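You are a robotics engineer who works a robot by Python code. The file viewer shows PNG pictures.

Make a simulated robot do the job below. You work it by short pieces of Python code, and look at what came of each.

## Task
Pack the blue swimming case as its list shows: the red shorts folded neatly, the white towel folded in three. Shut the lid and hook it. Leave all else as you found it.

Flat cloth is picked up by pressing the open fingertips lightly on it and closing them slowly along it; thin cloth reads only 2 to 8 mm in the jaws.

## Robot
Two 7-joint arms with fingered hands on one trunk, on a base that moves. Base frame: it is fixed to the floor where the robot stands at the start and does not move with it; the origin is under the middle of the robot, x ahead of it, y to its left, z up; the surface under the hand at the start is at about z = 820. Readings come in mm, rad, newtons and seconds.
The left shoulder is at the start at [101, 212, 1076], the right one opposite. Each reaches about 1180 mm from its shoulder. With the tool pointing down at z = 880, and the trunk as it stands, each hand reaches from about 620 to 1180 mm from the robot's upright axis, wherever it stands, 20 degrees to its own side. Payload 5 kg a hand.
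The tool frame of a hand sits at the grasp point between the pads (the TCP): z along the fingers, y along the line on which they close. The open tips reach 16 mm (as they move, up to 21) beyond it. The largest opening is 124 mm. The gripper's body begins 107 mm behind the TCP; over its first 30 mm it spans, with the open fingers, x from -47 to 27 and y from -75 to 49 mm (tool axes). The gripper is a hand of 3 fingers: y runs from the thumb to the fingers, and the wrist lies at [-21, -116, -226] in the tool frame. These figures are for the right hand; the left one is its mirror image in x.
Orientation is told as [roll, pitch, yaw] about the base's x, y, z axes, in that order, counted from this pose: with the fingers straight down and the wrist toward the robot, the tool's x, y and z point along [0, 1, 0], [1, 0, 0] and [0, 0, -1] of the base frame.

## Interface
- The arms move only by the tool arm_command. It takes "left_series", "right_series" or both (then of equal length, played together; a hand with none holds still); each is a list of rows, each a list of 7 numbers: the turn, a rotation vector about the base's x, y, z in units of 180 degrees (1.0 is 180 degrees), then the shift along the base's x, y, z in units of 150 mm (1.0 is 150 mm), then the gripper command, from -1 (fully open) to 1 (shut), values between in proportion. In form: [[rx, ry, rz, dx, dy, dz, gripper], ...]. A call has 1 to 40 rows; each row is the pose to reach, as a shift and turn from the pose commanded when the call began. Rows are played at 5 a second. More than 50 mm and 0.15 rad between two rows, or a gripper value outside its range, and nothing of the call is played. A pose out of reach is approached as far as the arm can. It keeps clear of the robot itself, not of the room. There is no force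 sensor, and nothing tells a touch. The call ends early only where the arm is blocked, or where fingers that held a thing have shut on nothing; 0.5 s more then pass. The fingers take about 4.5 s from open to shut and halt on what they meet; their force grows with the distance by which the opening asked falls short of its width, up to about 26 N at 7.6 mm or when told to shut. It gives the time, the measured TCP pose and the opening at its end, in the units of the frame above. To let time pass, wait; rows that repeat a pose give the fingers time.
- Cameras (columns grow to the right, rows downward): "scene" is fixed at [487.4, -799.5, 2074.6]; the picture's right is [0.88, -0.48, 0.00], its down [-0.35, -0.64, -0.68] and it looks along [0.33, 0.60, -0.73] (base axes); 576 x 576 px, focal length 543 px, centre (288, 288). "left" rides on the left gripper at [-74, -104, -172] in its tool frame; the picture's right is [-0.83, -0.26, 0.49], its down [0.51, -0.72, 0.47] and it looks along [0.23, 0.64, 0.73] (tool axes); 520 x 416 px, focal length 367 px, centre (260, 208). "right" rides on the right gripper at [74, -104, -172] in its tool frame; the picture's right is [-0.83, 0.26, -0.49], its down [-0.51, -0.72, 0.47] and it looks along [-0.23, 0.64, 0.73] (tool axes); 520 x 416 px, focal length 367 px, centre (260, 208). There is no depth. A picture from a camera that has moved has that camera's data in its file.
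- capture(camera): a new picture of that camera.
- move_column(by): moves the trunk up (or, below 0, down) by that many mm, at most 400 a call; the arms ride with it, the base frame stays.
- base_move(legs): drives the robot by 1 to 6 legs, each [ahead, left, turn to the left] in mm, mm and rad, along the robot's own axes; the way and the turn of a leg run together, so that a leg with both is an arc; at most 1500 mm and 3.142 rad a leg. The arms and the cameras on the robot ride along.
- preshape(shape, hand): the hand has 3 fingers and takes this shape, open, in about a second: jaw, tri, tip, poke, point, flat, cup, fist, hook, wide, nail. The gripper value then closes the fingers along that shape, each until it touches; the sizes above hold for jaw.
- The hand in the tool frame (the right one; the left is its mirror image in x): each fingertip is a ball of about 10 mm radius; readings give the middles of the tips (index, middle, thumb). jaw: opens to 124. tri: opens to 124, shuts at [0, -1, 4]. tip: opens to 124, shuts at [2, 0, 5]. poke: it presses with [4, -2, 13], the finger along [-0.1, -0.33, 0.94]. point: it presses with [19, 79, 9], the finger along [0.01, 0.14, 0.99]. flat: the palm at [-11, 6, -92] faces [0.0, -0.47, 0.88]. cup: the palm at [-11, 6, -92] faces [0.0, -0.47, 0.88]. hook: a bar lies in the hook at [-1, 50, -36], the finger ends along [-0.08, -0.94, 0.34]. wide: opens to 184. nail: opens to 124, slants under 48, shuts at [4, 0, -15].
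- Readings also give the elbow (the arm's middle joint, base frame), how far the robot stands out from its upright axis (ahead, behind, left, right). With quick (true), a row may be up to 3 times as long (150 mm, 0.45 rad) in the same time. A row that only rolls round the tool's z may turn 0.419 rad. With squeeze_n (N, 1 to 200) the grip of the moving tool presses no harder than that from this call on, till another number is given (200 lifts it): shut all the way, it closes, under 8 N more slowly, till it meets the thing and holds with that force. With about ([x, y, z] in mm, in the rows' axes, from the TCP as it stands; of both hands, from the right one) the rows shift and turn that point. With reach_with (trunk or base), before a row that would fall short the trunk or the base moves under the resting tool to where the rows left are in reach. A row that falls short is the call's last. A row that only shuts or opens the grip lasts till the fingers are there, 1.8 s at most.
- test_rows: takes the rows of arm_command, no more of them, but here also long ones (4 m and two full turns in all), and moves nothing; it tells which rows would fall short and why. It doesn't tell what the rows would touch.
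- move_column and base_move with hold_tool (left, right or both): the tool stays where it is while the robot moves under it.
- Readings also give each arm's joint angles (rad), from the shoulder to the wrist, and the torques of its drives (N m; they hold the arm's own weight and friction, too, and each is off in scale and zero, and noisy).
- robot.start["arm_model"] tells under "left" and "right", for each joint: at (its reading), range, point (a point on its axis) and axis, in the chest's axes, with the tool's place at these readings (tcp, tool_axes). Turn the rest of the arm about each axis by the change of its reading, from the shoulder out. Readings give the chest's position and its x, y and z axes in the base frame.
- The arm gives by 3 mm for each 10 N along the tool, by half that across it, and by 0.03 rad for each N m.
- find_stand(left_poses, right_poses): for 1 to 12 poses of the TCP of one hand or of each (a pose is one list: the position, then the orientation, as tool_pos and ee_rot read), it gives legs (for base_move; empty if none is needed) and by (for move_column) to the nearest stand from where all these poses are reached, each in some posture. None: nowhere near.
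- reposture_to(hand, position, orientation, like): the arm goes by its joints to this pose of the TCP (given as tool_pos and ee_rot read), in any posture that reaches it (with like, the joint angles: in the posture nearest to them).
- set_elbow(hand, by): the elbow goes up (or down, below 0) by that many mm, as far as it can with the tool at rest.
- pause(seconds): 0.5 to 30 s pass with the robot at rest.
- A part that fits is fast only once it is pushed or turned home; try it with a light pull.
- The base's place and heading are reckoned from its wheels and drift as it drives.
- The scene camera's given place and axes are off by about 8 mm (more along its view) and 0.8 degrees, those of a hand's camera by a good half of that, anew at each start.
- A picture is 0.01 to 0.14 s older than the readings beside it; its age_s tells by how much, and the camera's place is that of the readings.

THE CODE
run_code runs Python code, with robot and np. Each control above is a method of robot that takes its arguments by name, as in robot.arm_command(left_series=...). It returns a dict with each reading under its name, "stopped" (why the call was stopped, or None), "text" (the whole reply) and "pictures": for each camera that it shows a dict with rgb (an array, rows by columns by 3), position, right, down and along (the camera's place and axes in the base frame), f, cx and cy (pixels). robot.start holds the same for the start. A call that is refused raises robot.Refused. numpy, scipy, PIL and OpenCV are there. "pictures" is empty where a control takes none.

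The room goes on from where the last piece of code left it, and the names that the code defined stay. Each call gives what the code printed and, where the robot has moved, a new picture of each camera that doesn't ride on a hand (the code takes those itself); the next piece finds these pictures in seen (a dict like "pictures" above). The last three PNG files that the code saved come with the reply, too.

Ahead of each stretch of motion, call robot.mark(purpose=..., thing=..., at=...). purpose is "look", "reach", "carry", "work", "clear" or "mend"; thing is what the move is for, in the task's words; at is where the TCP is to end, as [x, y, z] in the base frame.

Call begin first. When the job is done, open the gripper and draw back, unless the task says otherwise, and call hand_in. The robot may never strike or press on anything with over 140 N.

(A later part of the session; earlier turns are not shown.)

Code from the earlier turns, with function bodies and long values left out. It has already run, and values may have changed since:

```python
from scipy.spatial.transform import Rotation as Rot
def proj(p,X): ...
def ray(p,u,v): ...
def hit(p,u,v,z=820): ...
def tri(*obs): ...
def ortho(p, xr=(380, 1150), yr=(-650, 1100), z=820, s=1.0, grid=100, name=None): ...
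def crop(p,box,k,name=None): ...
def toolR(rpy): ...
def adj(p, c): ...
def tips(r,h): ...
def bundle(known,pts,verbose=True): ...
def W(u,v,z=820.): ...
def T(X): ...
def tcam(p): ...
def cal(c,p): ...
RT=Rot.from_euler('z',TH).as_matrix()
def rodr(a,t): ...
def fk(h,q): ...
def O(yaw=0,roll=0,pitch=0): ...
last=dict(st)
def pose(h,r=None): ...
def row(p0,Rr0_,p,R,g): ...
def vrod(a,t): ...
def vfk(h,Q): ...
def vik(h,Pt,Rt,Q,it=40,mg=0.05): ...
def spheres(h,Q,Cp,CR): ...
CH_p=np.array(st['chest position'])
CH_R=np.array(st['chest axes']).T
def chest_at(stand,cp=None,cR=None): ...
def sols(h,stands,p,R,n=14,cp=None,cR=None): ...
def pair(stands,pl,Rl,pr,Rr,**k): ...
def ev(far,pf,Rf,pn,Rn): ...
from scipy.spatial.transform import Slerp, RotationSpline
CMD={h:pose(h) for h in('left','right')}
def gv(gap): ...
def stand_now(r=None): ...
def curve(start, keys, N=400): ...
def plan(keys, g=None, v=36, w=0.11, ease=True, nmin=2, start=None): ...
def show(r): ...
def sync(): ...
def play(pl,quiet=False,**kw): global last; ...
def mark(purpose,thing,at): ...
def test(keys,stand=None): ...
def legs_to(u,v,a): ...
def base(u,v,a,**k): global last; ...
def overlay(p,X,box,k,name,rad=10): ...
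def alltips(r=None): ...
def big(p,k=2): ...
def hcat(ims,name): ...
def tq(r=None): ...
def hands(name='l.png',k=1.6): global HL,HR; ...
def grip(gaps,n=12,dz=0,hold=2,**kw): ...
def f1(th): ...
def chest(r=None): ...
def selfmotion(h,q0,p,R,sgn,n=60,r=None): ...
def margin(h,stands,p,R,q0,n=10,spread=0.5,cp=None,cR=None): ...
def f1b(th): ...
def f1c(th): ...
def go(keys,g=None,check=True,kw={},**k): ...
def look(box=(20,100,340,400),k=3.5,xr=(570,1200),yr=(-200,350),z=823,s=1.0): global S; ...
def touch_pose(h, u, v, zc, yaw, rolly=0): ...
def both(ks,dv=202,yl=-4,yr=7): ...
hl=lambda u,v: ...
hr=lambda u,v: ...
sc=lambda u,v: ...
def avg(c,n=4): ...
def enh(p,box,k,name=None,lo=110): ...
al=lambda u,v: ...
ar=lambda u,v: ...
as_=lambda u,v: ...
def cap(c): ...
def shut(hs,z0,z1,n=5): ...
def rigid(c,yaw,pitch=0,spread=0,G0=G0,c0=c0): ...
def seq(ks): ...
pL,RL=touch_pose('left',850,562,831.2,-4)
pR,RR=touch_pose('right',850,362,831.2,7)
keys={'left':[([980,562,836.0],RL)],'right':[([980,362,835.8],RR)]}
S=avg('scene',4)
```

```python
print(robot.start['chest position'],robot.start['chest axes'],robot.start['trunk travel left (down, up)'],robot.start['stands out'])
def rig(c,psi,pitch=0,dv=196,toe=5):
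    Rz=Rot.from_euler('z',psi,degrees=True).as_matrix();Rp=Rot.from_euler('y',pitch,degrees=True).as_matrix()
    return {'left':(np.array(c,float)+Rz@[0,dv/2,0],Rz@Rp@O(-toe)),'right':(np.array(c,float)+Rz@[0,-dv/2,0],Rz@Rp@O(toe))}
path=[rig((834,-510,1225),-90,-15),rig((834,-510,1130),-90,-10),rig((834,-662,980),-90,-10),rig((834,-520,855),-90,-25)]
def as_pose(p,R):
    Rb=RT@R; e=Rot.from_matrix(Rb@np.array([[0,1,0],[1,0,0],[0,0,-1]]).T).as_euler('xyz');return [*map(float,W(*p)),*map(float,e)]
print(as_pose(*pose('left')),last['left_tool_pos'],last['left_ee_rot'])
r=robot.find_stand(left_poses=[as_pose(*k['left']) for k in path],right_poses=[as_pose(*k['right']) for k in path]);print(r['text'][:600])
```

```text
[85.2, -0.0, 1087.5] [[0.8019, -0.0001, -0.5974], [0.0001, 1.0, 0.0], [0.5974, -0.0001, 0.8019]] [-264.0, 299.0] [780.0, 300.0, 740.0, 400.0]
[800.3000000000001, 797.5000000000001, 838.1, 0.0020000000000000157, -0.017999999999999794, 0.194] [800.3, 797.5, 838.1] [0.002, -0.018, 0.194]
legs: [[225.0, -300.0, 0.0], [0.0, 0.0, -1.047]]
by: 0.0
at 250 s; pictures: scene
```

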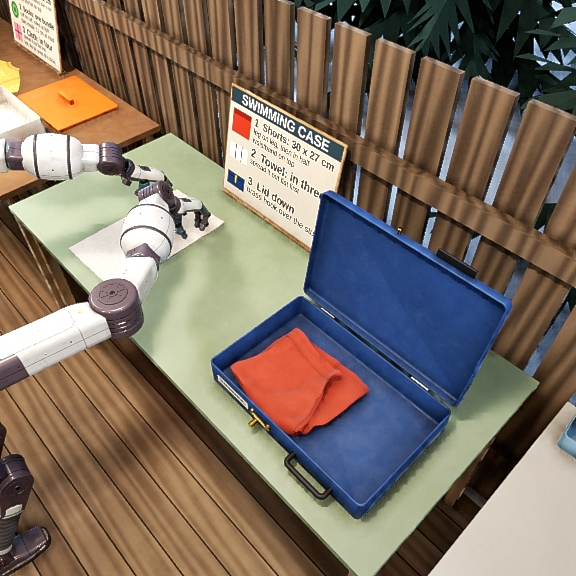

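```python
qLw=np.array([-0.536,1.963,1.126,2.2,0.9,-1.237,1.3]);qLg=np.array([2.3,0.4,-1.5,1.9,1.15,-1.2,0.9]);qR=np.array([2.248,0.5,-1.576,1.9,1.2,-1.1,0.5])
print(CH_p,CH_R)
stands=[(u,v,a) for u in(130,190) for v in(-300,-200,-100,0,100) for a in(-30,-45,-60,-75)]
res={}
for nm,h,q0 in(('Lw','left',qLw),('Lg','left',qLg),('R','right',qR)):
    res[nm]=np.array([margin(h,stands,*k[h],q0,n=10) for k in path])
cl=np.array([pair(stands,*k['left'],*k['right']) for k in path[1:]])
for i,s in enumerate(stands):
    print(s,'Lw',res['Lw'][:,i].round(2),'Lg',res['Lg'][:,i].round(2),'R',res['R'][:,i].round(2),'cl',cl[:,i].round(0))
```

```text
[  85.2   -0.  1087.5] [[ 8.019e-01  1.000e-04  5.974e-01]
 [-1.000e-04  1.000e+00 -1.000e-04]
 [-5.974e-01  0.000e+00  8.019e-01]]
(130, -300, -30) Lw [0.32 0.37 0.15 0.27] Lg [0.6  0.64 0.87 0.81] R [-1.  0.  0.  0.] cl [-999.    7.    7.]
(130, -300, -45) Lw [0.67 0.73 0.53 0.41] Lg [0.53 0.64 0.89 0.58] R [-1.   0.   0.1  0. ] cl [-999.    7. -999.]
(130, -300, -60) Lw [0.54 0.61 0.78 0.64] Lg [0.49 0.69 0.78 0.5 ] R [-1.   -1.    0.11 -1.  ] cl [-999.    7. -999.]
(130, -300, -75) Lw [0.51 0.46 0.73 0.65] Lg [0.54 0.55 0.64 0.61] R [-1. -1. -1. -1.] cl [-999. -999. -999.]
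(130, -200, -30) Lw [ 0.16  0.18 -1.    0.2 ] Lg [0.57 0.67 0.76 0.91] R [-1.    0.    0.16  0.06] cl [-999.    7.    7.]
(130, -200, -45) Lw [0.51 0.55 0.33 0.42] Lg [0.51 0.62 0.84 0.77] R [-1.    0.03  0.24  0.04] cl [7. 7. 7.]
(130, -200, -60) Lw [0.73 0.77 0.68 0.68] Lg [0.46 0.63 0.9  0.56] R [ 0.    0.03  0.19 -1.  ] cl [   7.    7. -999.]
(130, -200, -75) Lw [0.44 0.47 0.83 0.66] Lg [0.66 0.67 0.83 0.51] R [-1. -1. -1. -1.] cl [-999. -999. -999.]
(130, -100, -30) Lw [-1.   -1.   -1.    0.14] Lg [0.59 0.69 0.48 0.96] R [-1.    0.03  0.23  0.13] cl [7. 7. 7.]
(130, -100, -45) Lw [0.33 0.36 0.13 0.25] Lg [0.6  0.67 0.74 0.89] R [0.02 0.07 0.25 0.21] cl [7. 7. 6.]
(130, -100, -60) Lw [0.67 0.73 0.52 0.56] Lg [0.56 0.68 0.88 0.77] R [0.05 0.12 0.31 0.06] cl [7. 7. 6.]
(130, -100, -75) Lw [0.7  0.74 0.89 0.72] Lg [0.61 0.78 0.96 0.72] R [-1. -1.  0. -1.] cl [-999. -999. -999.]
(130, 0, -30) Lw [-1. -1. -1. -1.] Lg [ 0.37  0.47 -0.06  0.75] R [0.   0.1  0.24 0.  ] cl [  7.   7. -44.]
(130, 0, -45) Lw [ 0.13  0.17 -1.    0.19] Lg [0.51 0.6  0.42 0.96] R [0.07 0.12 0.35 0.3 ] cl [7. 7. 7.]
(130, 0, -60) Lw [0.5  0.54 0.3  0.46] Lg [0.61 0.67 0.67 0.91] R [0.13 0.21 0.38 0.13] cl [7. 7. 7.]
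(130, 0, -75) Lw [0.75 0.77 0.66 0.83] Lg [0.46 0.64 0.82 0.83] R [-1.   -1.    0.03 -1.  ] cl [-999. -999. -999.]
(130, 100, -30) Lw [-1. -1. -1. -1.] Lg [-0.34  0.01 -1.    0.46] R [0.04 0.12 0.36 0.14] cl [   7. -999.    7.]
(130, 100, -45) Lw [-1.   -1.   -1.    0.11] Lg [ 0.33  0.44 -0.34  0.73] R [0.   0.17 0.45 0.26] cl [7. 4. 7.]
(130, 100, -60) Lw [0.29 0.51 0.04 0.24] Lg [0.57 0.59 0.3  0.92] R [0.19 0.26 0.4  0.29] cl [7. 7. 8.]
(130, 100, -75) Lw [0.64 0.69 0.46 0.56] Lg [0.41 0.66 0.54 0.99] R [-1.   -1.   -1.    0.01] cl [-999. -999. -999.]
(190, -300, -30) Lw [0.39 0.42 0.19 0.3 ] Lg [0.6  0.7  0.88 0.64] R [-1.   -1.    0.02  0.  ] cl [-999.    8.    7.]
(190, -300, -45) Lw [0.71 0.7  0.56 0.53] Lg [0.59 0.65 0.72 0.53] R [-1.    0.    0.18  0.  ] cl [-999.    7. -999.]
(190, -300, -60) Lw [0.68 0.58 0.62 0.48] Lg [0.56 0.64 0.62 0.48] R [-1.  0.  0. -1.] cl [-999.    7. -999.]
(190, -300, -75) Lw [0.44 0.38 0.57 0.48] Lg [0.55 0.52 0.57 0.48] R [-1. -1. -1. -1.] cl [-999. -999. -999.]
(190, -200, -30) Lw [ 0.21  0.23 -1.    0.25] Lg [0.63 0.67 0.87 0.74] R [-1.    0.    0.15  0.08] cl [-999.    7.    7.]
(190, -200, -45) Lw [0.55 0.59 0.36 0.56] Lg [0.58 0.7  0.87 0.6 ] R [-1.    0.    0.13  0.15] cl [6. 7. 7.]
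(190, -200, -60) Lw [0.76 0.7  0.73 0.52] Lg [0.36 0.68 0.75 0.52] R [-1.    0.    0.23 -1.  ] cl [   7.    7. -999.]
(190, -200, -75) Lw [0.57 0.54 0.67 0.5 ] Lg [0.61 0.66 0.67 0.45] R [-1.   -1.    0.06 -1.  ] cl [-999.    7. -999.]
(190, -100, -30) Lw [ 0.01  0.03 -1.    0.17] Lg [0.65 0.68 0.69 0.88] R [-1.    0.    0.03  0.  ] cl [-999.    7.    7.]
(190, -100, -45) Lw [0.37 0.4  0.16 0.3 ] Lg [0.58 0.69 0.85 0.72] R [0.   0.   0.18 0.17] cl [7. 7. 7.]
(190, -100, -60) Lw [0.71 0.75 0.54 0.61] Lg [0.57 0.61 0.9  0.61] R [0.   0.13 0.32 0.13] cl [7. 7. 7.]
(190, -100, -75) Lw [0.55 0.66 0.82 0.56] Lg [0.56 0.74 0.82 0.56] R [ 0.01  0.04  0.14 -1.  ] cl [-999.    7. -999.]
(190, 0, -30) Lw [-1. -1. -1. -1.] Lg [0.58 0.64 0.32 0.94] R [-1.    0.04  0.14  0.2 ] cl [7. 7. 6.]
(190, 0, -45) Lw [ 0.17  0.2  -1.    0.33] Lg [0.64 0.67 0.64 0.89] R [0.04 0.14 0.29 0.18] cl [7. 7. 7.]
(190, 0, -60) Lw [0.53 0.57 0.33 0.6 ] Lg [0.45 0.7  0.85 0.75] R [0.07 0.17 0.38 0.13] cl [  7.   7. -17.]
(190, 0, -75) Lw [0.8  0.84 0.71 0.67] Lg [0.53 0.69 0.96 0.67] R [0.01 0.11 0.18 0.04] cl [7. 7. 7.]
(190, 100, -30) Lw [-1. -1. -1. -1.] Lg [ 0.24  0.35 -1.    0.68] R [0.   0.   0.33 0.24] cl [   6. -999.  -44.]
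(190, 100, -45) Lw [-1.   -1.   -1.    0.14] Lg [0.56 0.65 0.2  0.91] R [0.07 0.18 0.31 0.21] cl [  6.   7. -18.]
(190, 100, -60) Lw [0.33 0.37 0.1  0.41] Lg [0.6  0.66 0.53 0.93] R [0.12 0.25 0.41 0.34] cl [7. 8. 7.]
(190, 100, -75) Lw [0.68 0.73 0.5  0.82] Lg [0.52 0.67 0.73 0.82] R [0.12 0.15 0.17 0.14] cl [7. 7. 7.]
at 250 s; pictures: none, as the robot has not moved
```

```python
def dense(ks,n=6):
    out={h:[] for h in ks[0]}
    for a,b in zip(ks[:-1],ks[1:]):
        for h in out:
            sl=Slerp([0,1],Rot.from_matrix([a[h][1],b[h][1]]))
            for f in np.arange(1,n+1)/n: out[h].append((a[h][0]+(b[h][0]-a[h][0])*f,sl(f).as_matrix()))
    for h in out: out[h].insert(0,ks[0][h])
    return out
for s in [(150,80,-60),(160,70,-65),(150,20,-60),(180,100,-68),(130,0,-58)]:
    for pt in [(-15,-10,-10,-25),(-25,-20,-15,-20)]:
        path=[rig((834,-510,1225),-90,pt[0]),rig((834,-510,1130),-90,pt[1]),rig((834,-662,980),-90,pt[2]),rig((834,-520,855),-90,pt[3])]
        print(s,pt,[x[:260] for x in test(dense(path,3),stand=s)])
```

```text
(150, 80, -60) (-15, -10, -10, -25) ['every row is in reach']
(150, 80, -60) (-25, -20, -15, -20) ['every row is in reach']
(160, 70, -65) (-15, -10, -10, -25) ['every row is in reach']
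(160, 70, -65) (-25, -20, -15, -20) ['every row is in reach']
(150, 20, -60) (-15, -10, -10, -25) ['every row is in reach']
(150, 20, -60) (-25, -20, -15, -20) ['every row is in reach']
(180, 100, -68) (-15, -10, -10, -25) ['every row is in reach']
(180, 100, -68) (-25, -20, -15, -20) ['every row is in reach']
(130, 0, -58) (-15, -10, -10, -25) ['every row is in reach']
(130, 0, -58) (-25, -20, -15, -20) ['every row is in reach']
at 250 s; pictures: scene
```

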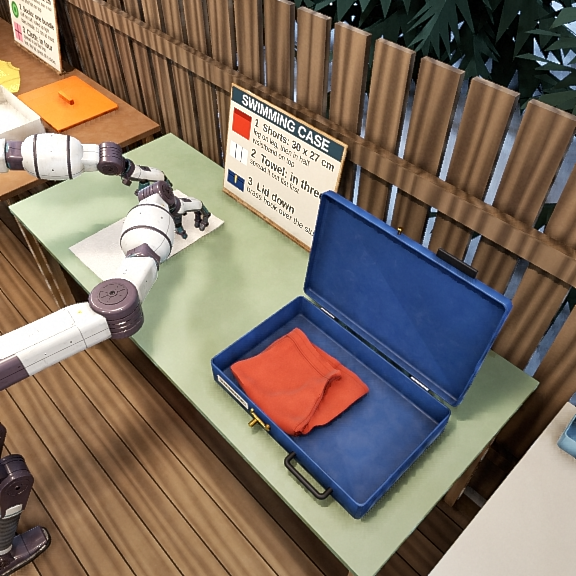

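```python
pL,RL=touch_pose('left',774.6,548,831.2,2-5);pR,RR=touch_pose('right',781.4,352,831.2,2+5)
mark('reach','white towel',(778,450,836))
keys={'left':[([972,561,862],RL),([880,556,885],RL),(pL+[6,0,26],RL)],
      'right':[([972,362,862],RR),([880,358,885],RR),(pR+[6,0,26],RR)]}
go(keys,v=32)
S=avg('scene',4);overlay(S,alltips(),(30,150,260,330),4.5,'a.png');hands()
hcat([ortho(q,(540,1180),(250,700),z=823,s=1,grid=50) for q in(HL,HR,S)],'r.png')
```

```text
left [781.6 547.6 861.1] err [ 1.  -0.4 -0.5] [0.1 0.  0.1] gap 45.0 tipz [856.5 858.2 857.9] elbow [ 351.  880. 1167.]
right [789.  352.1 860.5] err [ 1.6  0.1 -1.1] [ 0.  -0.2 -0.1] gap 43.7 tipz [856.2 856.3 856.3] elbow [ 525. -101. 1090.]
t 252.8 stand [-2.100e+01  2.826e+02  2.000e-01] [("left joints allow a turn about the tool's z of", [2.967, -2.094]), ("right joints allow a turn about the tool's z of", [2.094, -3.665])]
at 253 s; pictures: scene, a.png, l.png, r.png
```

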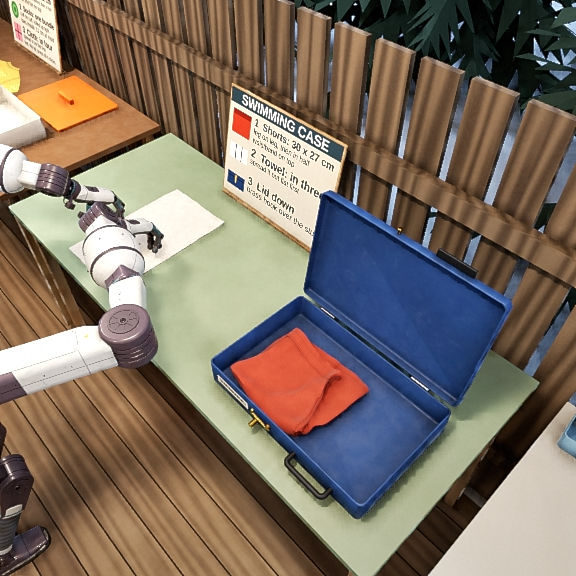

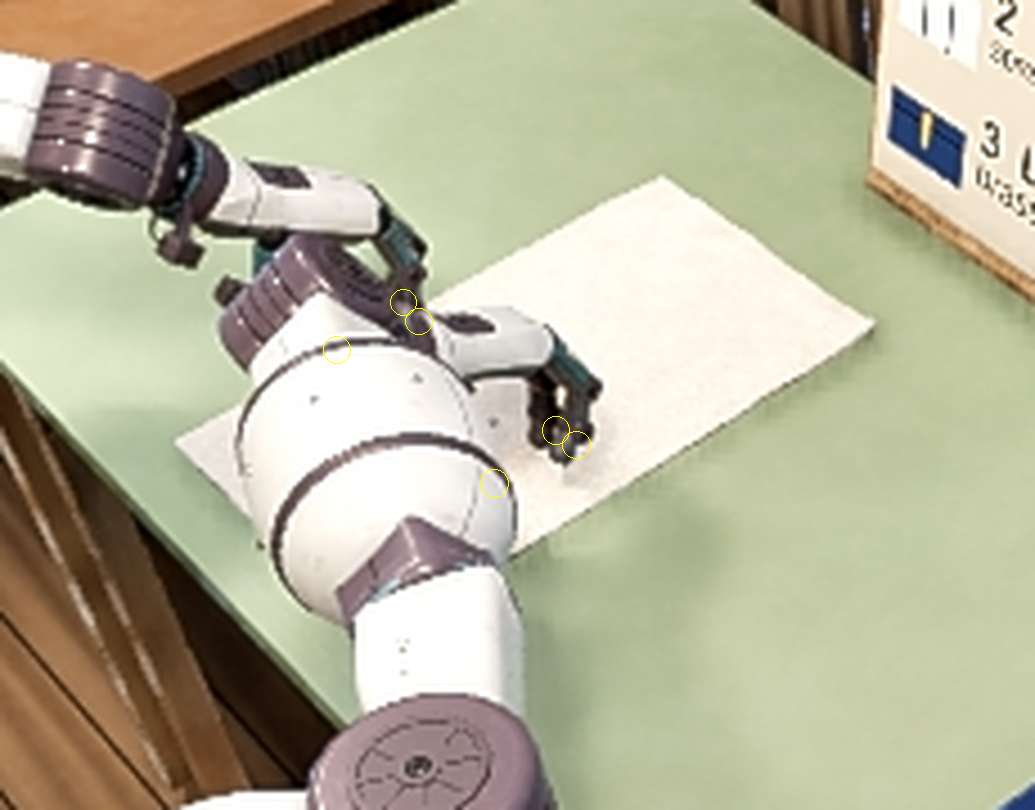

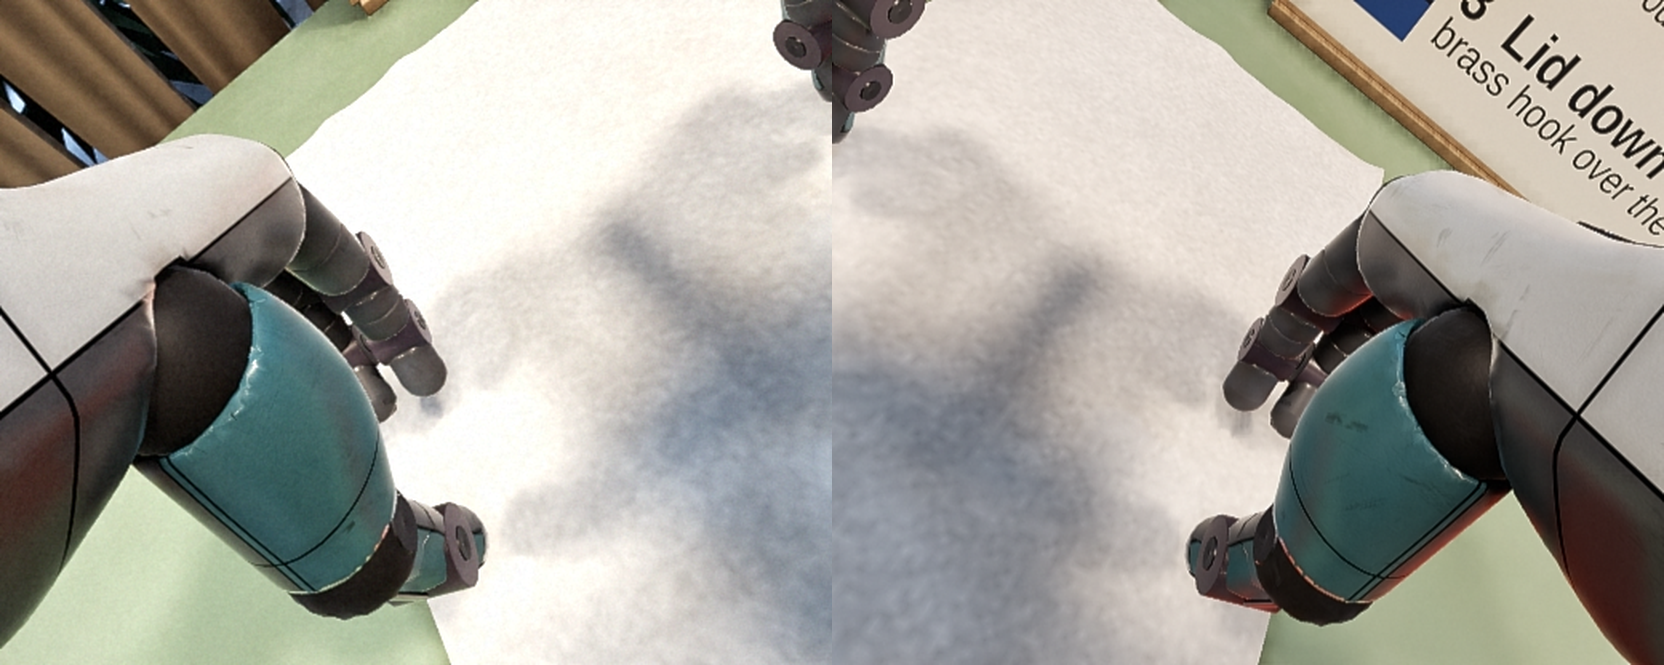

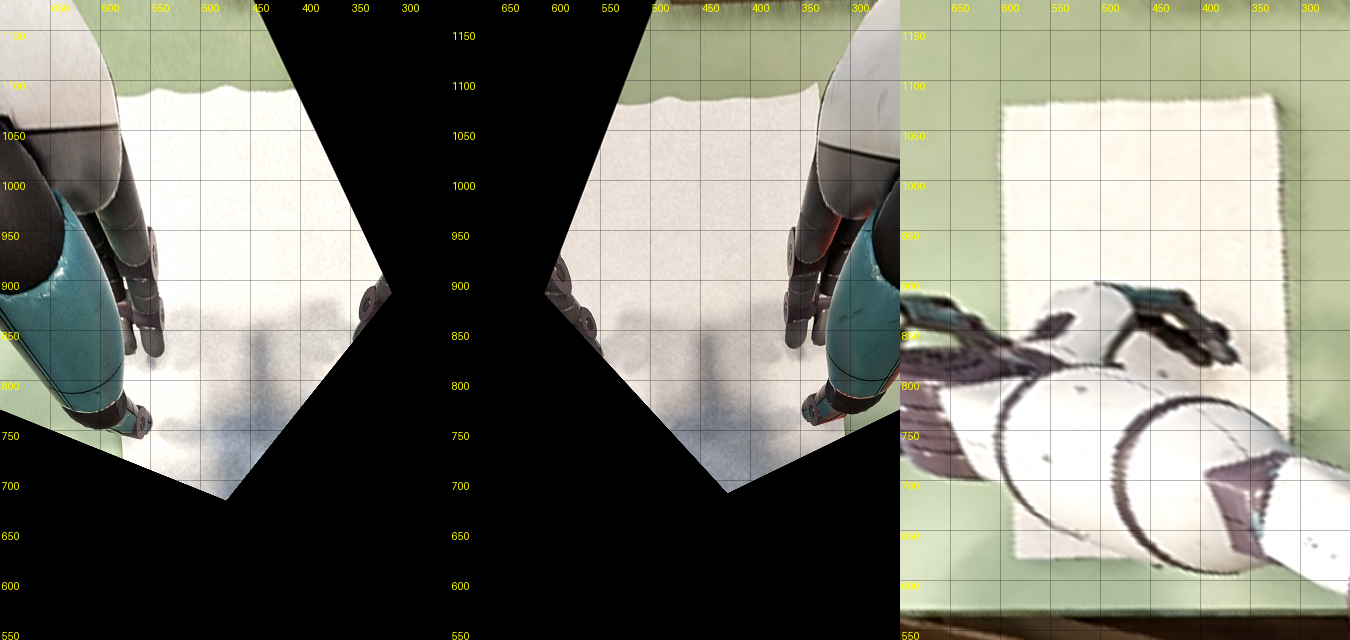

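```python
pL,RL=touch_pose('left',772.5,542,831.2,3-5);pR,RR=touch_pose('right',782,346,831.2,3+5)
go({'left':[(pL+[0,0,9],RL),(pL,RL)],'right':[(pR+[0,0,9],RR),(pR,RR)]},v=12)
mark('work','white towel',(778,444,835))
shut(['left','right'],{'left':pL[2],'right':pR[2]},{'left':pL[2]-1.5,'right':pR[2]-1.5})
tq()
look(box=(30,150,260,330),k=4.5,xr=(540,1180),yr=(250,700))
```

```text
left [773.  541.5 837.2] err [ 0.5 -0.5  1.6] [ 0.1  0.  -0.2] gap 45.3 tipz [832.6 834.3 834. ] elbow [ 355.  879. 1157.]
right [782.6 346.3 837.2] err [0.6 0.3 1.6] [0.1 0.  0.2] gap 44.0 tipz [832.8 832.9 833.9] elbow [ 522. -110. 1077.]
t 254.3 stand [-2.110e+01  2.827e+02  2.000e-01] [("left joints allow a turn about the tool's z of", [3.142, -2.094]), ("right joints allow a turn about the tool's z of", [2.094, -3.665])]
left [773.3 542.4 836.3] err [0.8 0.4 2.2] [-0.  -0.2 -0.1] gap 9.6 tipz [832.3 834.6 836.4] elbow [ 354.  879. 1156.]
right [781.8 346.4 836.6] err [-0.2  0.4  2.5] [ 0.1 -0.1  0.2] gap 9.0 tipz [832.7 834.4 836.9] elbow [ 522. -111. 1076.]
t 256.5 stand [-2.110e+01  2.827e+02  2.000e-01] [("left joints allow a turn about the tool's z of", [3.142, -2.094]), ("right joints allow a turn about the tool's z of", [2.094, -3.665])]
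   left [33.61, 8.13, 18.67, -1.56, -0.06, 0.91, 0.43] [[-8.6, 13.1, 4.3], [14.8, 9.8, 1.9], [-2.7, -6.8, -0.3]]
   right [61.56, -1.83, 20.18, -0.28, -0.67, 0.38, 0.25] [[8.2, 13.0, 4.2], [-15.5, 9.1, 2.4], [1.7, -6.5, -0.4]]
at 257 s; pictures: scene, a.png, l.png, r.png
```

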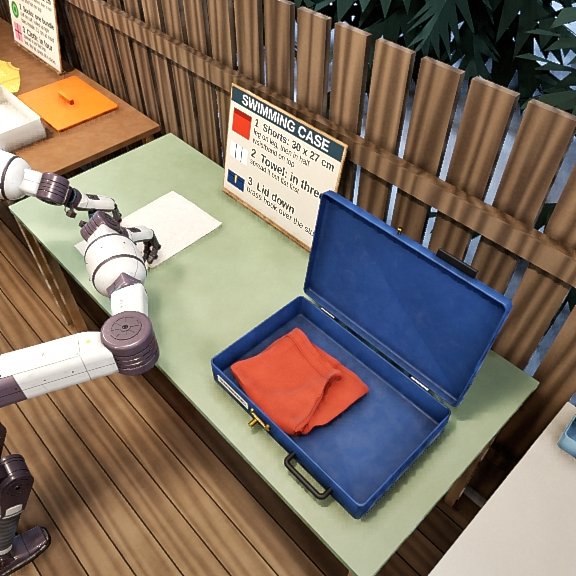

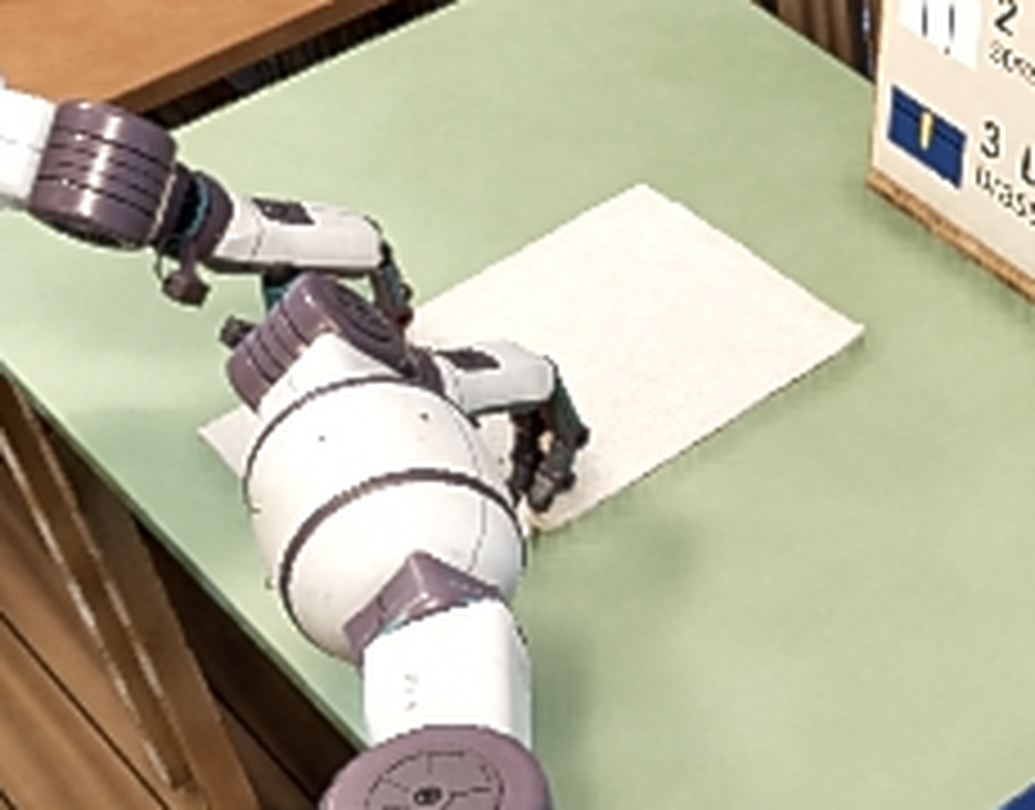

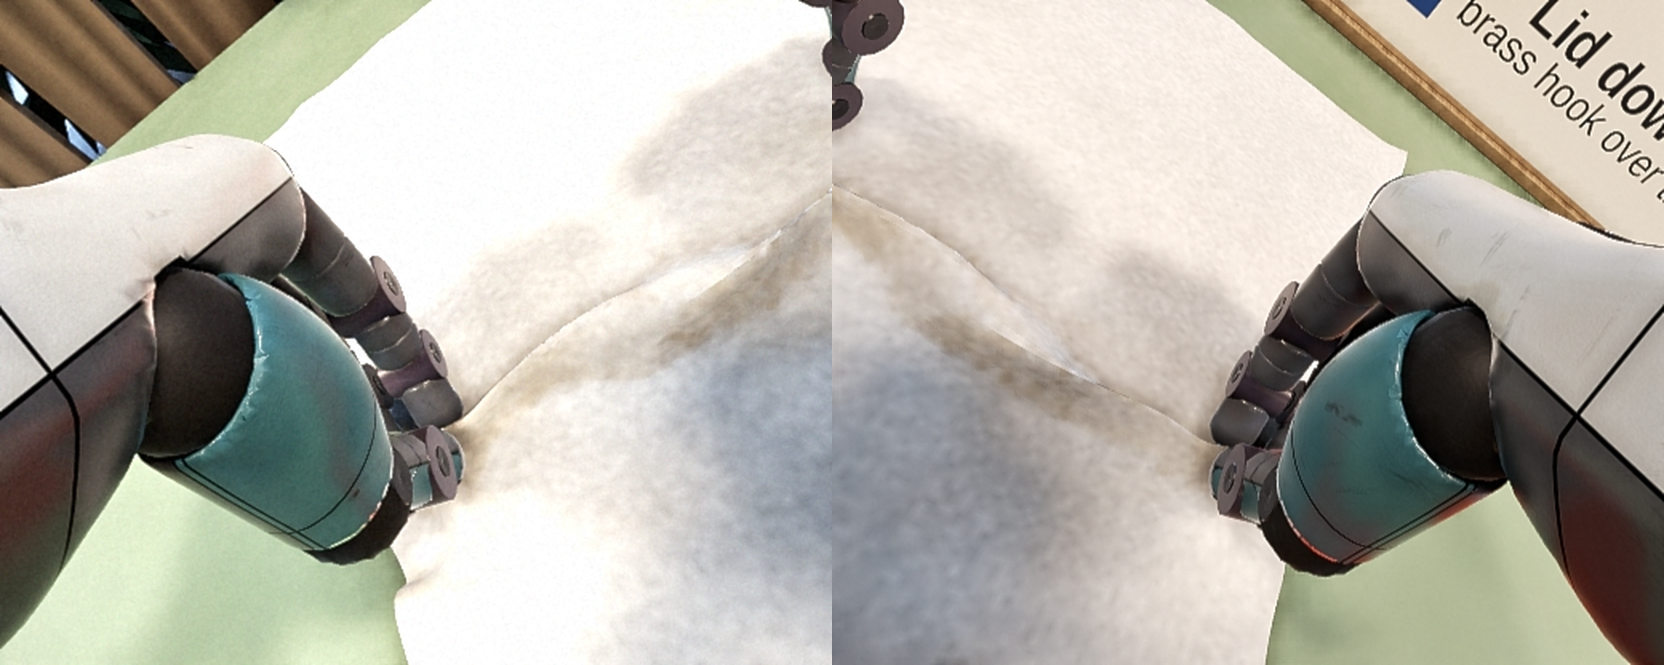

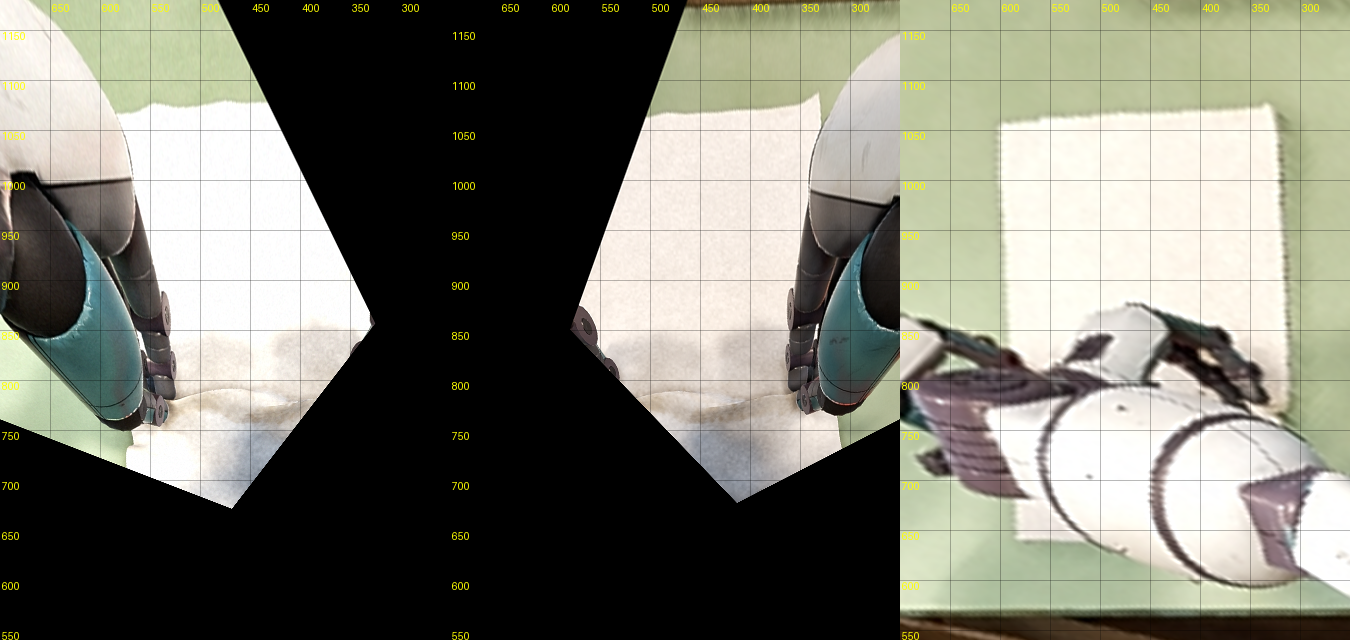

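```python
GT={h:CMD[h] for h in CMD};cT=(GT['left'][0]+GT['right'][0])/2
def rg_(c,psi,pitch=0,spread=0):
    # rigid pose of the two pinches; psi = yaw of the pair (3 deg at the pick), pitch about the fold line
    Rz=Rot.from_euler('z',psi,degrees=True).as_matrix()@Rot.from_euler('y',pitch,degrees=True).as_matrix()@Rot.from_euler('z',-3,degrees=True).as_matrix();o={}
    for h in GT:
        d=GT[h][0]-cT;d=d*(1+spread/2/np.linalg.norm(d));o[h]=(np.array(c,float)+Rz@d,Rz@GT[h][1])
    return o
mark('carry','white towel',(770,470,1228))
ks=[rg_((779,444,880),3,0,1),rg_((790,448,1000),3,-4,3),rg_((785,460,1130),0,-10,3),rg_((770,480,1228),-8,-15,3)]
go(seq(ks),v=26)
S=avg('scene',4);crop(S,(0,0,300,330),3.2,'a.png');hands();print(last['left_joint angles'],last['right_joint angles'],last['chest position'])
```

```text
left [ 785.1  578.6 1227.5] err [ 0.9  0.1 -0.6] [0.1 0.1 0.2] gap 2.2 tipz [1226.1 1227.7 1224. ] elbow [ 293.  886. 1254.]
right [ 756.7  381.7 1227.1] err [ 0.9  0.3 -0.8] [ 0.  -0.1  0.2] gap 1.9 tipz [1226.3 1226.9 1223.2] elbow [ 492.  -42. 1290.]
t 260.7 stand [-2.110e+01  2.827e+02  2.000e-01] [("left joints allow a turn about the tool's z of", [2.269, -1.92]), ("right joints allow a turn about the tool's z of", [1.222, -2.793])]
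[-0.216, 2.121, 1.358, 1.726, 1.534, -1.103, 0.541] [2.676, 0.319, -1.415, 1.655, 1.122, -1.662, 1.307] [-14.2, 290.7, 1087.8]
at 265 s; pictures: scene, a.png, l.png
```

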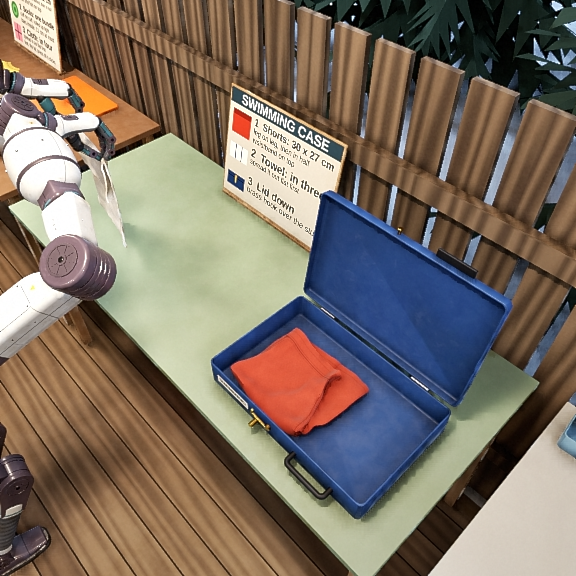

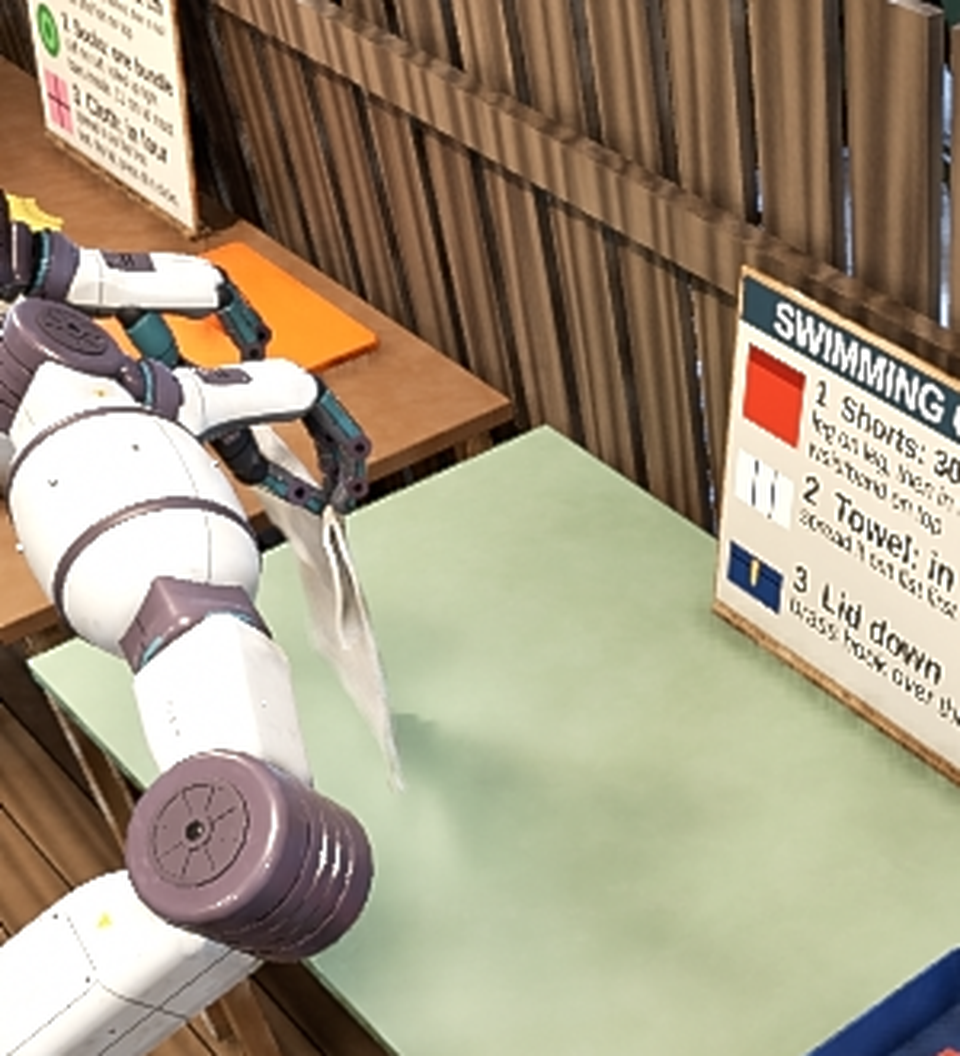

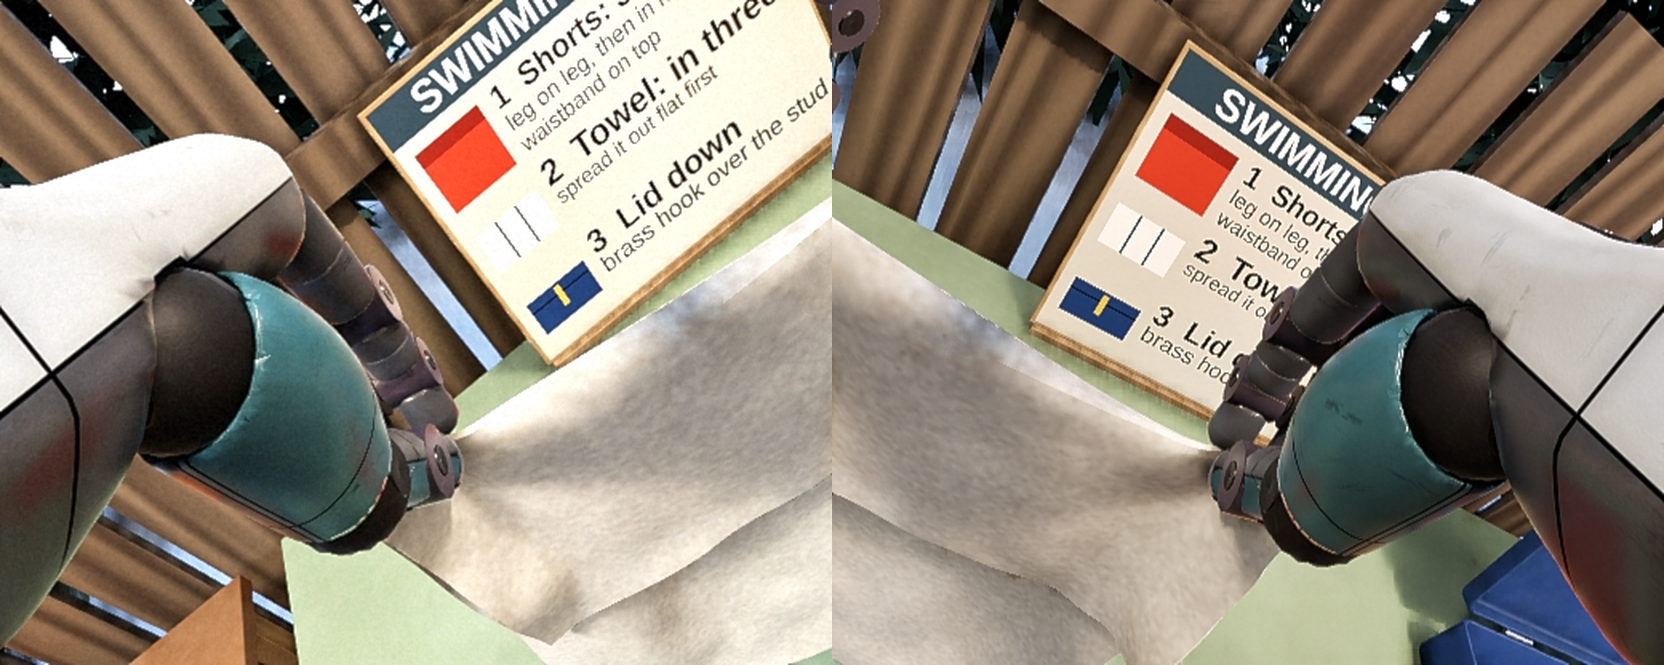

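```python
def hitplane(p,u,v,p0,n):
    d=ray(p,u,v);return p['position']+d*((np.array(p0)-p['position'])@n)/(d@n)
print(S['position'],HL['position'])
c=(CMD['left'][0]+CMD['right'][0])/2;a=np.radians(-8);n=np.array([np.cos(a),np.sin(a),0]);t=np.array([-np.sin(a),np.cos(a),0])
for nm,q,px in [('S long R corner',S,(400/3.2,790/3.2)),('S short R',S,(342/3.2,650/3.2)),('S top R',S,(328/3.2,510/3.2))]:
    X=hitplane(q,*px,c-t*137,t);print(nm,X.round(0),((X-c)@n).round(0))
for nm,q,px in [('L corner',HL,(551/1.6,645/1.6)),('L mid',HL,(700/1.6,555/1.6)),('L mid2',HL,(830/1.6,476/1.6)),('R mid',HR,(10/1.6,497/1.6)),('R mid2',HR,(180/1.6,575/1.6)),('R c',HR,(280/1.6,640/1.6))]:
    for off in(0,-10):
        X=hitplane(q,*px,c+n*off,n);print(nm,off,X.round(0),((X-c)@t).round(0),(X[2]-c[2]).round(0))
tgt=(160,60,-62);lg=legs_to(*tgt)[0];s0=stand_now()
def to_r(X,s): return Rot.from_euler('z',-s[2],degrees=True).as_matrix()@(np.array(X,float)-[s[0],s[1],0])
def from_r(X,s): return Rot.from_euler('z',s[2],degrees=True).as_matrix()@np.array(X,float)+[s[0],s[1],0]
pts={'tL':c+t*140,'tR':c-t*140,'eL':T(last['left_elbow']),'eR':T(last['right_elbow'])}
for f in np.linspace(0,1,7):
    da=lg[2]*f;M=np.array([[np.sin(da),-(1-np.cos(da))],[1-np.cos(da),np.sin(da)]])/lg[2];d=M@lg[:2];p=from_r([d[0],d[1],0],s0);s=(p[0],p[1],s0[2]+np.degrees(da))
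    print(np.round(s),{k:from_r(to_r(v,s0),s).round(0).tolist() for k,v in pts.items()})
```

```text
[ 249.38966786 -888.39777746 2074.2293219 ] [ 624.95581232  540.32897721 1360.48902458]
S long R corner [720. 349. 925.] -31.0
S short R [ 708.  350. 1102.] -44.0
S top R [ 731.  347. 1238.] -20.0
L corner 0 [ 788.  607. 1065.] 128.0 -163.0
L corner -10 [ 777.  602. 1084.] 122.0 -144.0
L mid 0 [ 776.  521. 1071.] 41.0 -157.0
L mid -10 [ 766.  522. 1090.] 41.0 -138.0
L mid2 0 [ 766.  454. 1076.] -26.0 -152.0
L mid2 -10 [ 757.  460. 1094.] -22.0 -134.0
R mid 0 [ 773.  503. 1073.] 23.0 -155.0
R mid -10 [ 763.  500. 1092.] 19.0 -136.0
R mid2 0 [ 762.  421. 1087.] -60.0 -141.0
R mid2 -10 [ 752.  424. 1105.] -58.0 -123.0
R c 0 [ 754.  363. 1080.] -118.0 -148.0
R c -10 [ 744.  369. 1099.] -113.0 -129.0
[-21. 283.   0.] {'tL': [789.0, 619.0, 1228.0], 'tR': [751.0, 341.0, 1228.0], 'eL': [293.0, 886.0, 1254.0], 'eR': [492.0, -42.0, 1290.0]}
[ 24. 261. -10.] {'tL': [882.0, 446.0, 1228.0], 'tR': [794.0, 180.0, 1228.0], 'eL': [442.0, 799.0, 1254.0], 'eR': [470.0, -151.0, 1290.0]}
[ 65. 232. -21.] {'tL': [942.0, 260.0, 1228.0], 'tR': [808.0, 14.0, 1228.0], 'eL': [573.0, 686.0, 1254.0], 'eR': [430.0, -253.0, 1290.0]}
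[100. 197. -31.] {'tL': [968.0, 66.0, 1228.0], 'tR': [791.0, -152.0, 1228.0], 'eL': [681.0, 551.0, 1254.0], 'eR': [372.0, -347.0, 1290.0]}
[128. 155. -41.] {'tL': [958.0, -130.0, 1228.0], 'tR': [746.0, -312.0, 1228.0], 'eL': [763.0, 399.0, 1254.0], 'eR': [297.0, -428.0, 1290.0]}
[149. 109. -52.] {'tL': [914.0, -321.0, 1228.0], 'tR': [672.0, -461.0, 1228.0], 'eL': [817.0, 235.0, 1254.0], 'eR': [210.0, -495.0, 1290.0]}
[160.  60. -62.] {'tL': [835.0, -500.0, 1228.0], 'tR': [572.0, -595.0, 1228.0], 'eL': [840.0, 64.0, 1254.0], 'eR': [112.0, -545.0, 1290.0]}
at 265 s; pictures: none, as the robot has not moved
```

```python
mark('carry','white towel',(703,-548,1228))
base(160,60,-62)
S=avg('scene',4);overlay(S,alltips(),(120,150,560,560),2.4,'a.png');hands()
hcat([ortho(q,(600,1150),(-800,-100),z=897,s=0.9,grid=50) for q in(HL,HR)],'r.png')
```

```text
left [ 804.  -518.1 1226.4] err [0. 0. 0.] [0. 0. 0.] gap 2.2 tipz [1224.  1226.2 1222.5] elbow [ 843.   61. 1254.]
right [ 616.5 -586.2 1226.5] err [0. 0. 0.] [0. 0. 0.] gap 0.9 tipz [1224.5 1225.2 1222.7] elbow [ 120. -551. 1290.]
t 268.2 stand [163.2  60.1 -61.6] []
at 271 s; pictures: scene, a.png, l.png, r.png
```

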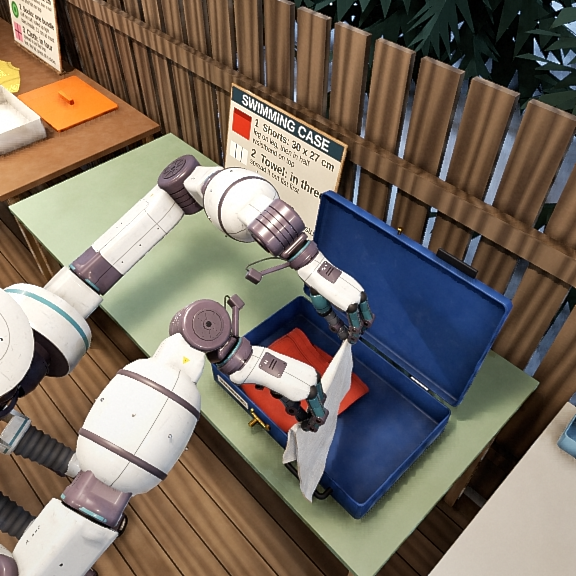

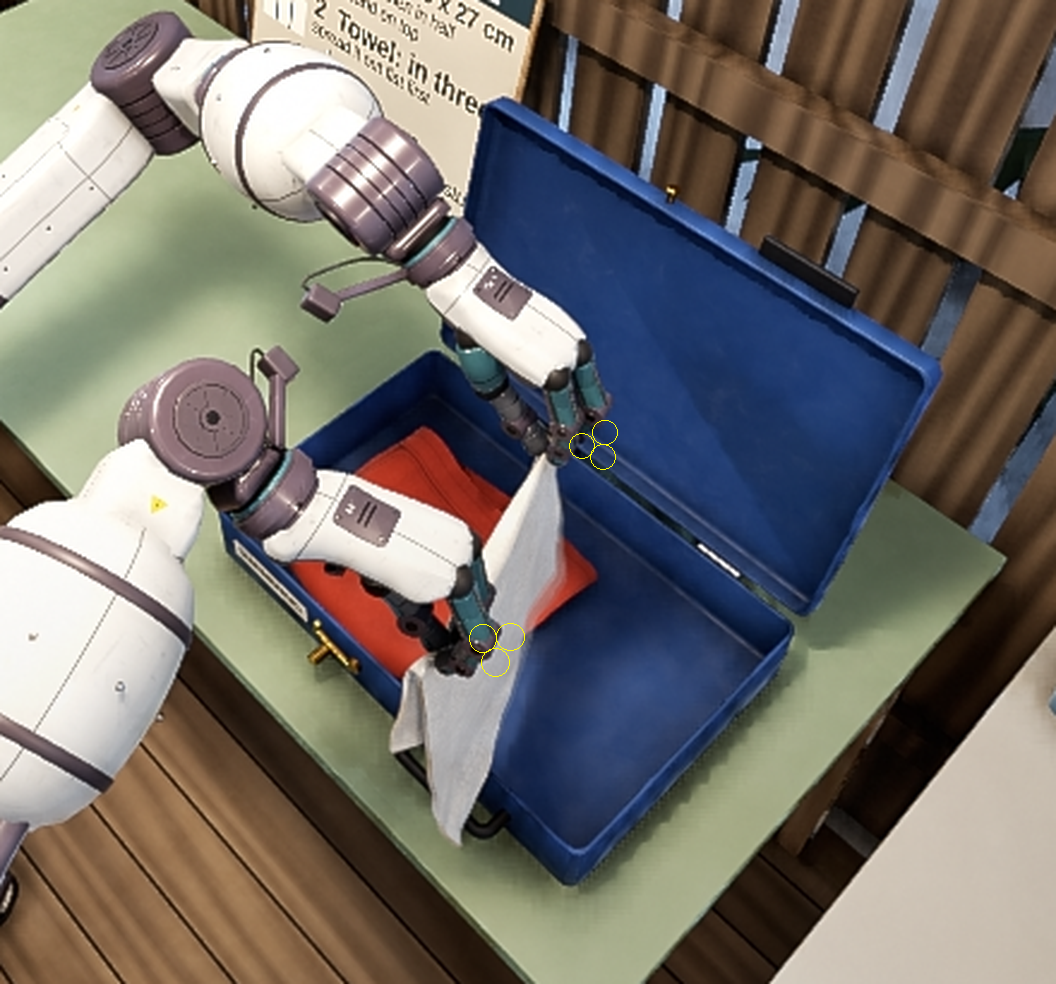

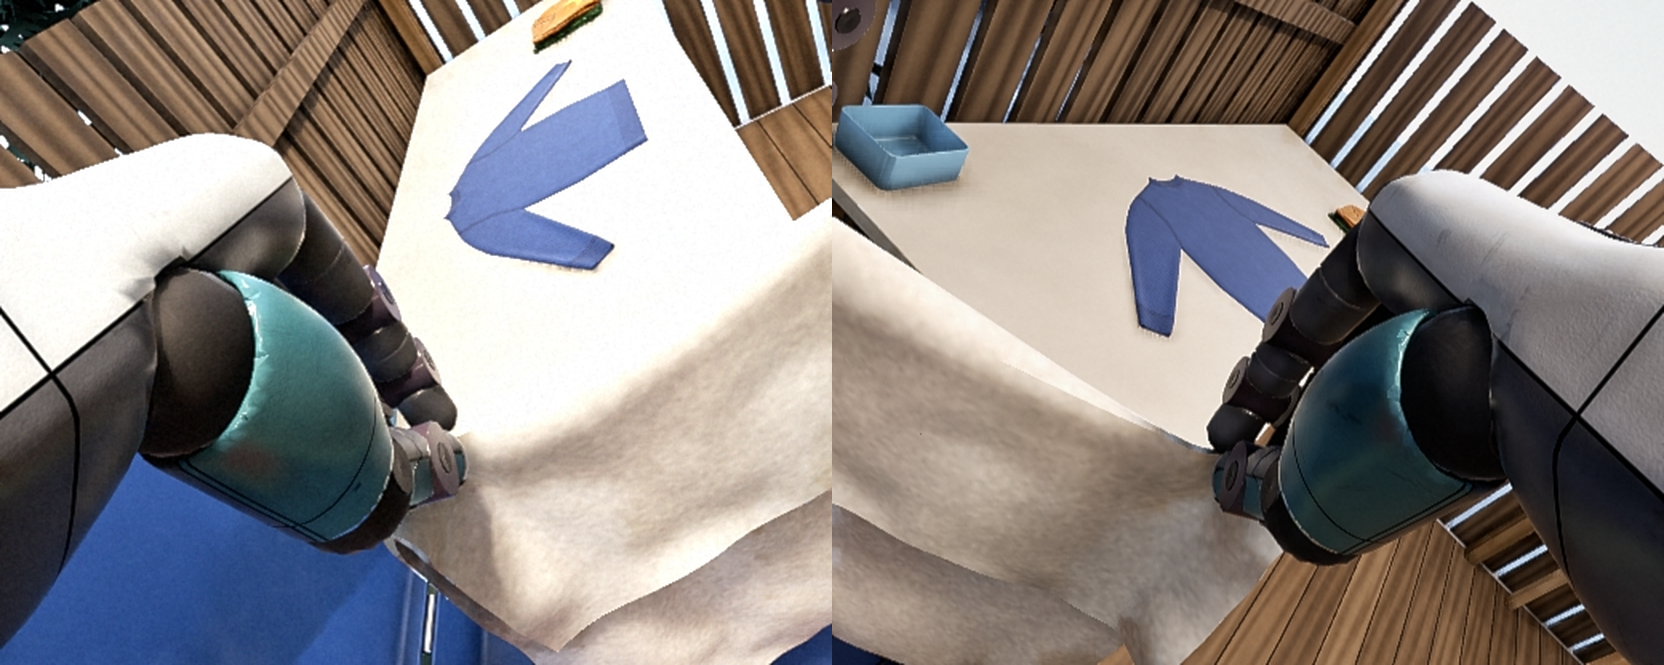

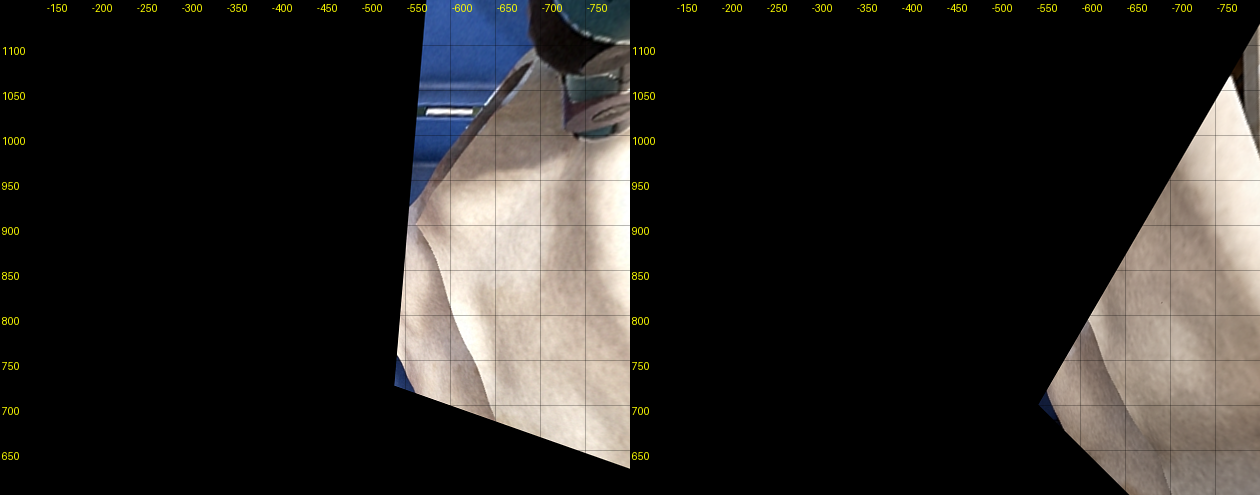

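```python
S=avg('scene',8)
def keypts():
    P=list(alltips())
    for h in('left','right'):
        p,R=pose(h);sx=1 if h=='right' else -1
        P.append(p+R@[74*sx,-104,-172]);P.append(p+R@[-21*sx,-116,-226]);P.append(T(last[h+'_elbow']))
    return np.array(P)
KP=keypts();print(KP.round(0));print(proj(S,KP)[0].round(1))
for off in[(-9,13),(10,3)]:
    pass
overlay(S,KP,(190,230,400,450),5,'a.png')
```

```text
[[ 802. -533. 1224.]
 [ 821. -519. 1226.]
 [ 799. -514. 1223.]
 [ 629. -594. 1225.]
 [ 606. -601. 1225.]
 [ 615. -581. 1223.]
 [ 690. -397. 1362.]
 [ 774. -347. 1413.]
 [ 843.   61. 1254.]
 [ 625. -420. 1361.]
 [ 529. -435. 1412.]
 [ 120. -551. 1290.]]
[[371.2 340.3]
 [372.1 330.2]
 [362.6 335.8]
 [332.7 415.5]
 [326.3 425.9]
 [321.3 416.1]
 [280.4 284.2]
 [294.6 227.7]
 [200.5 184.2]
 [261.5 310.7]
 [220.1 327.8]
 [ 32.3 616.7]]
at 271 s; pictures: a.png
```

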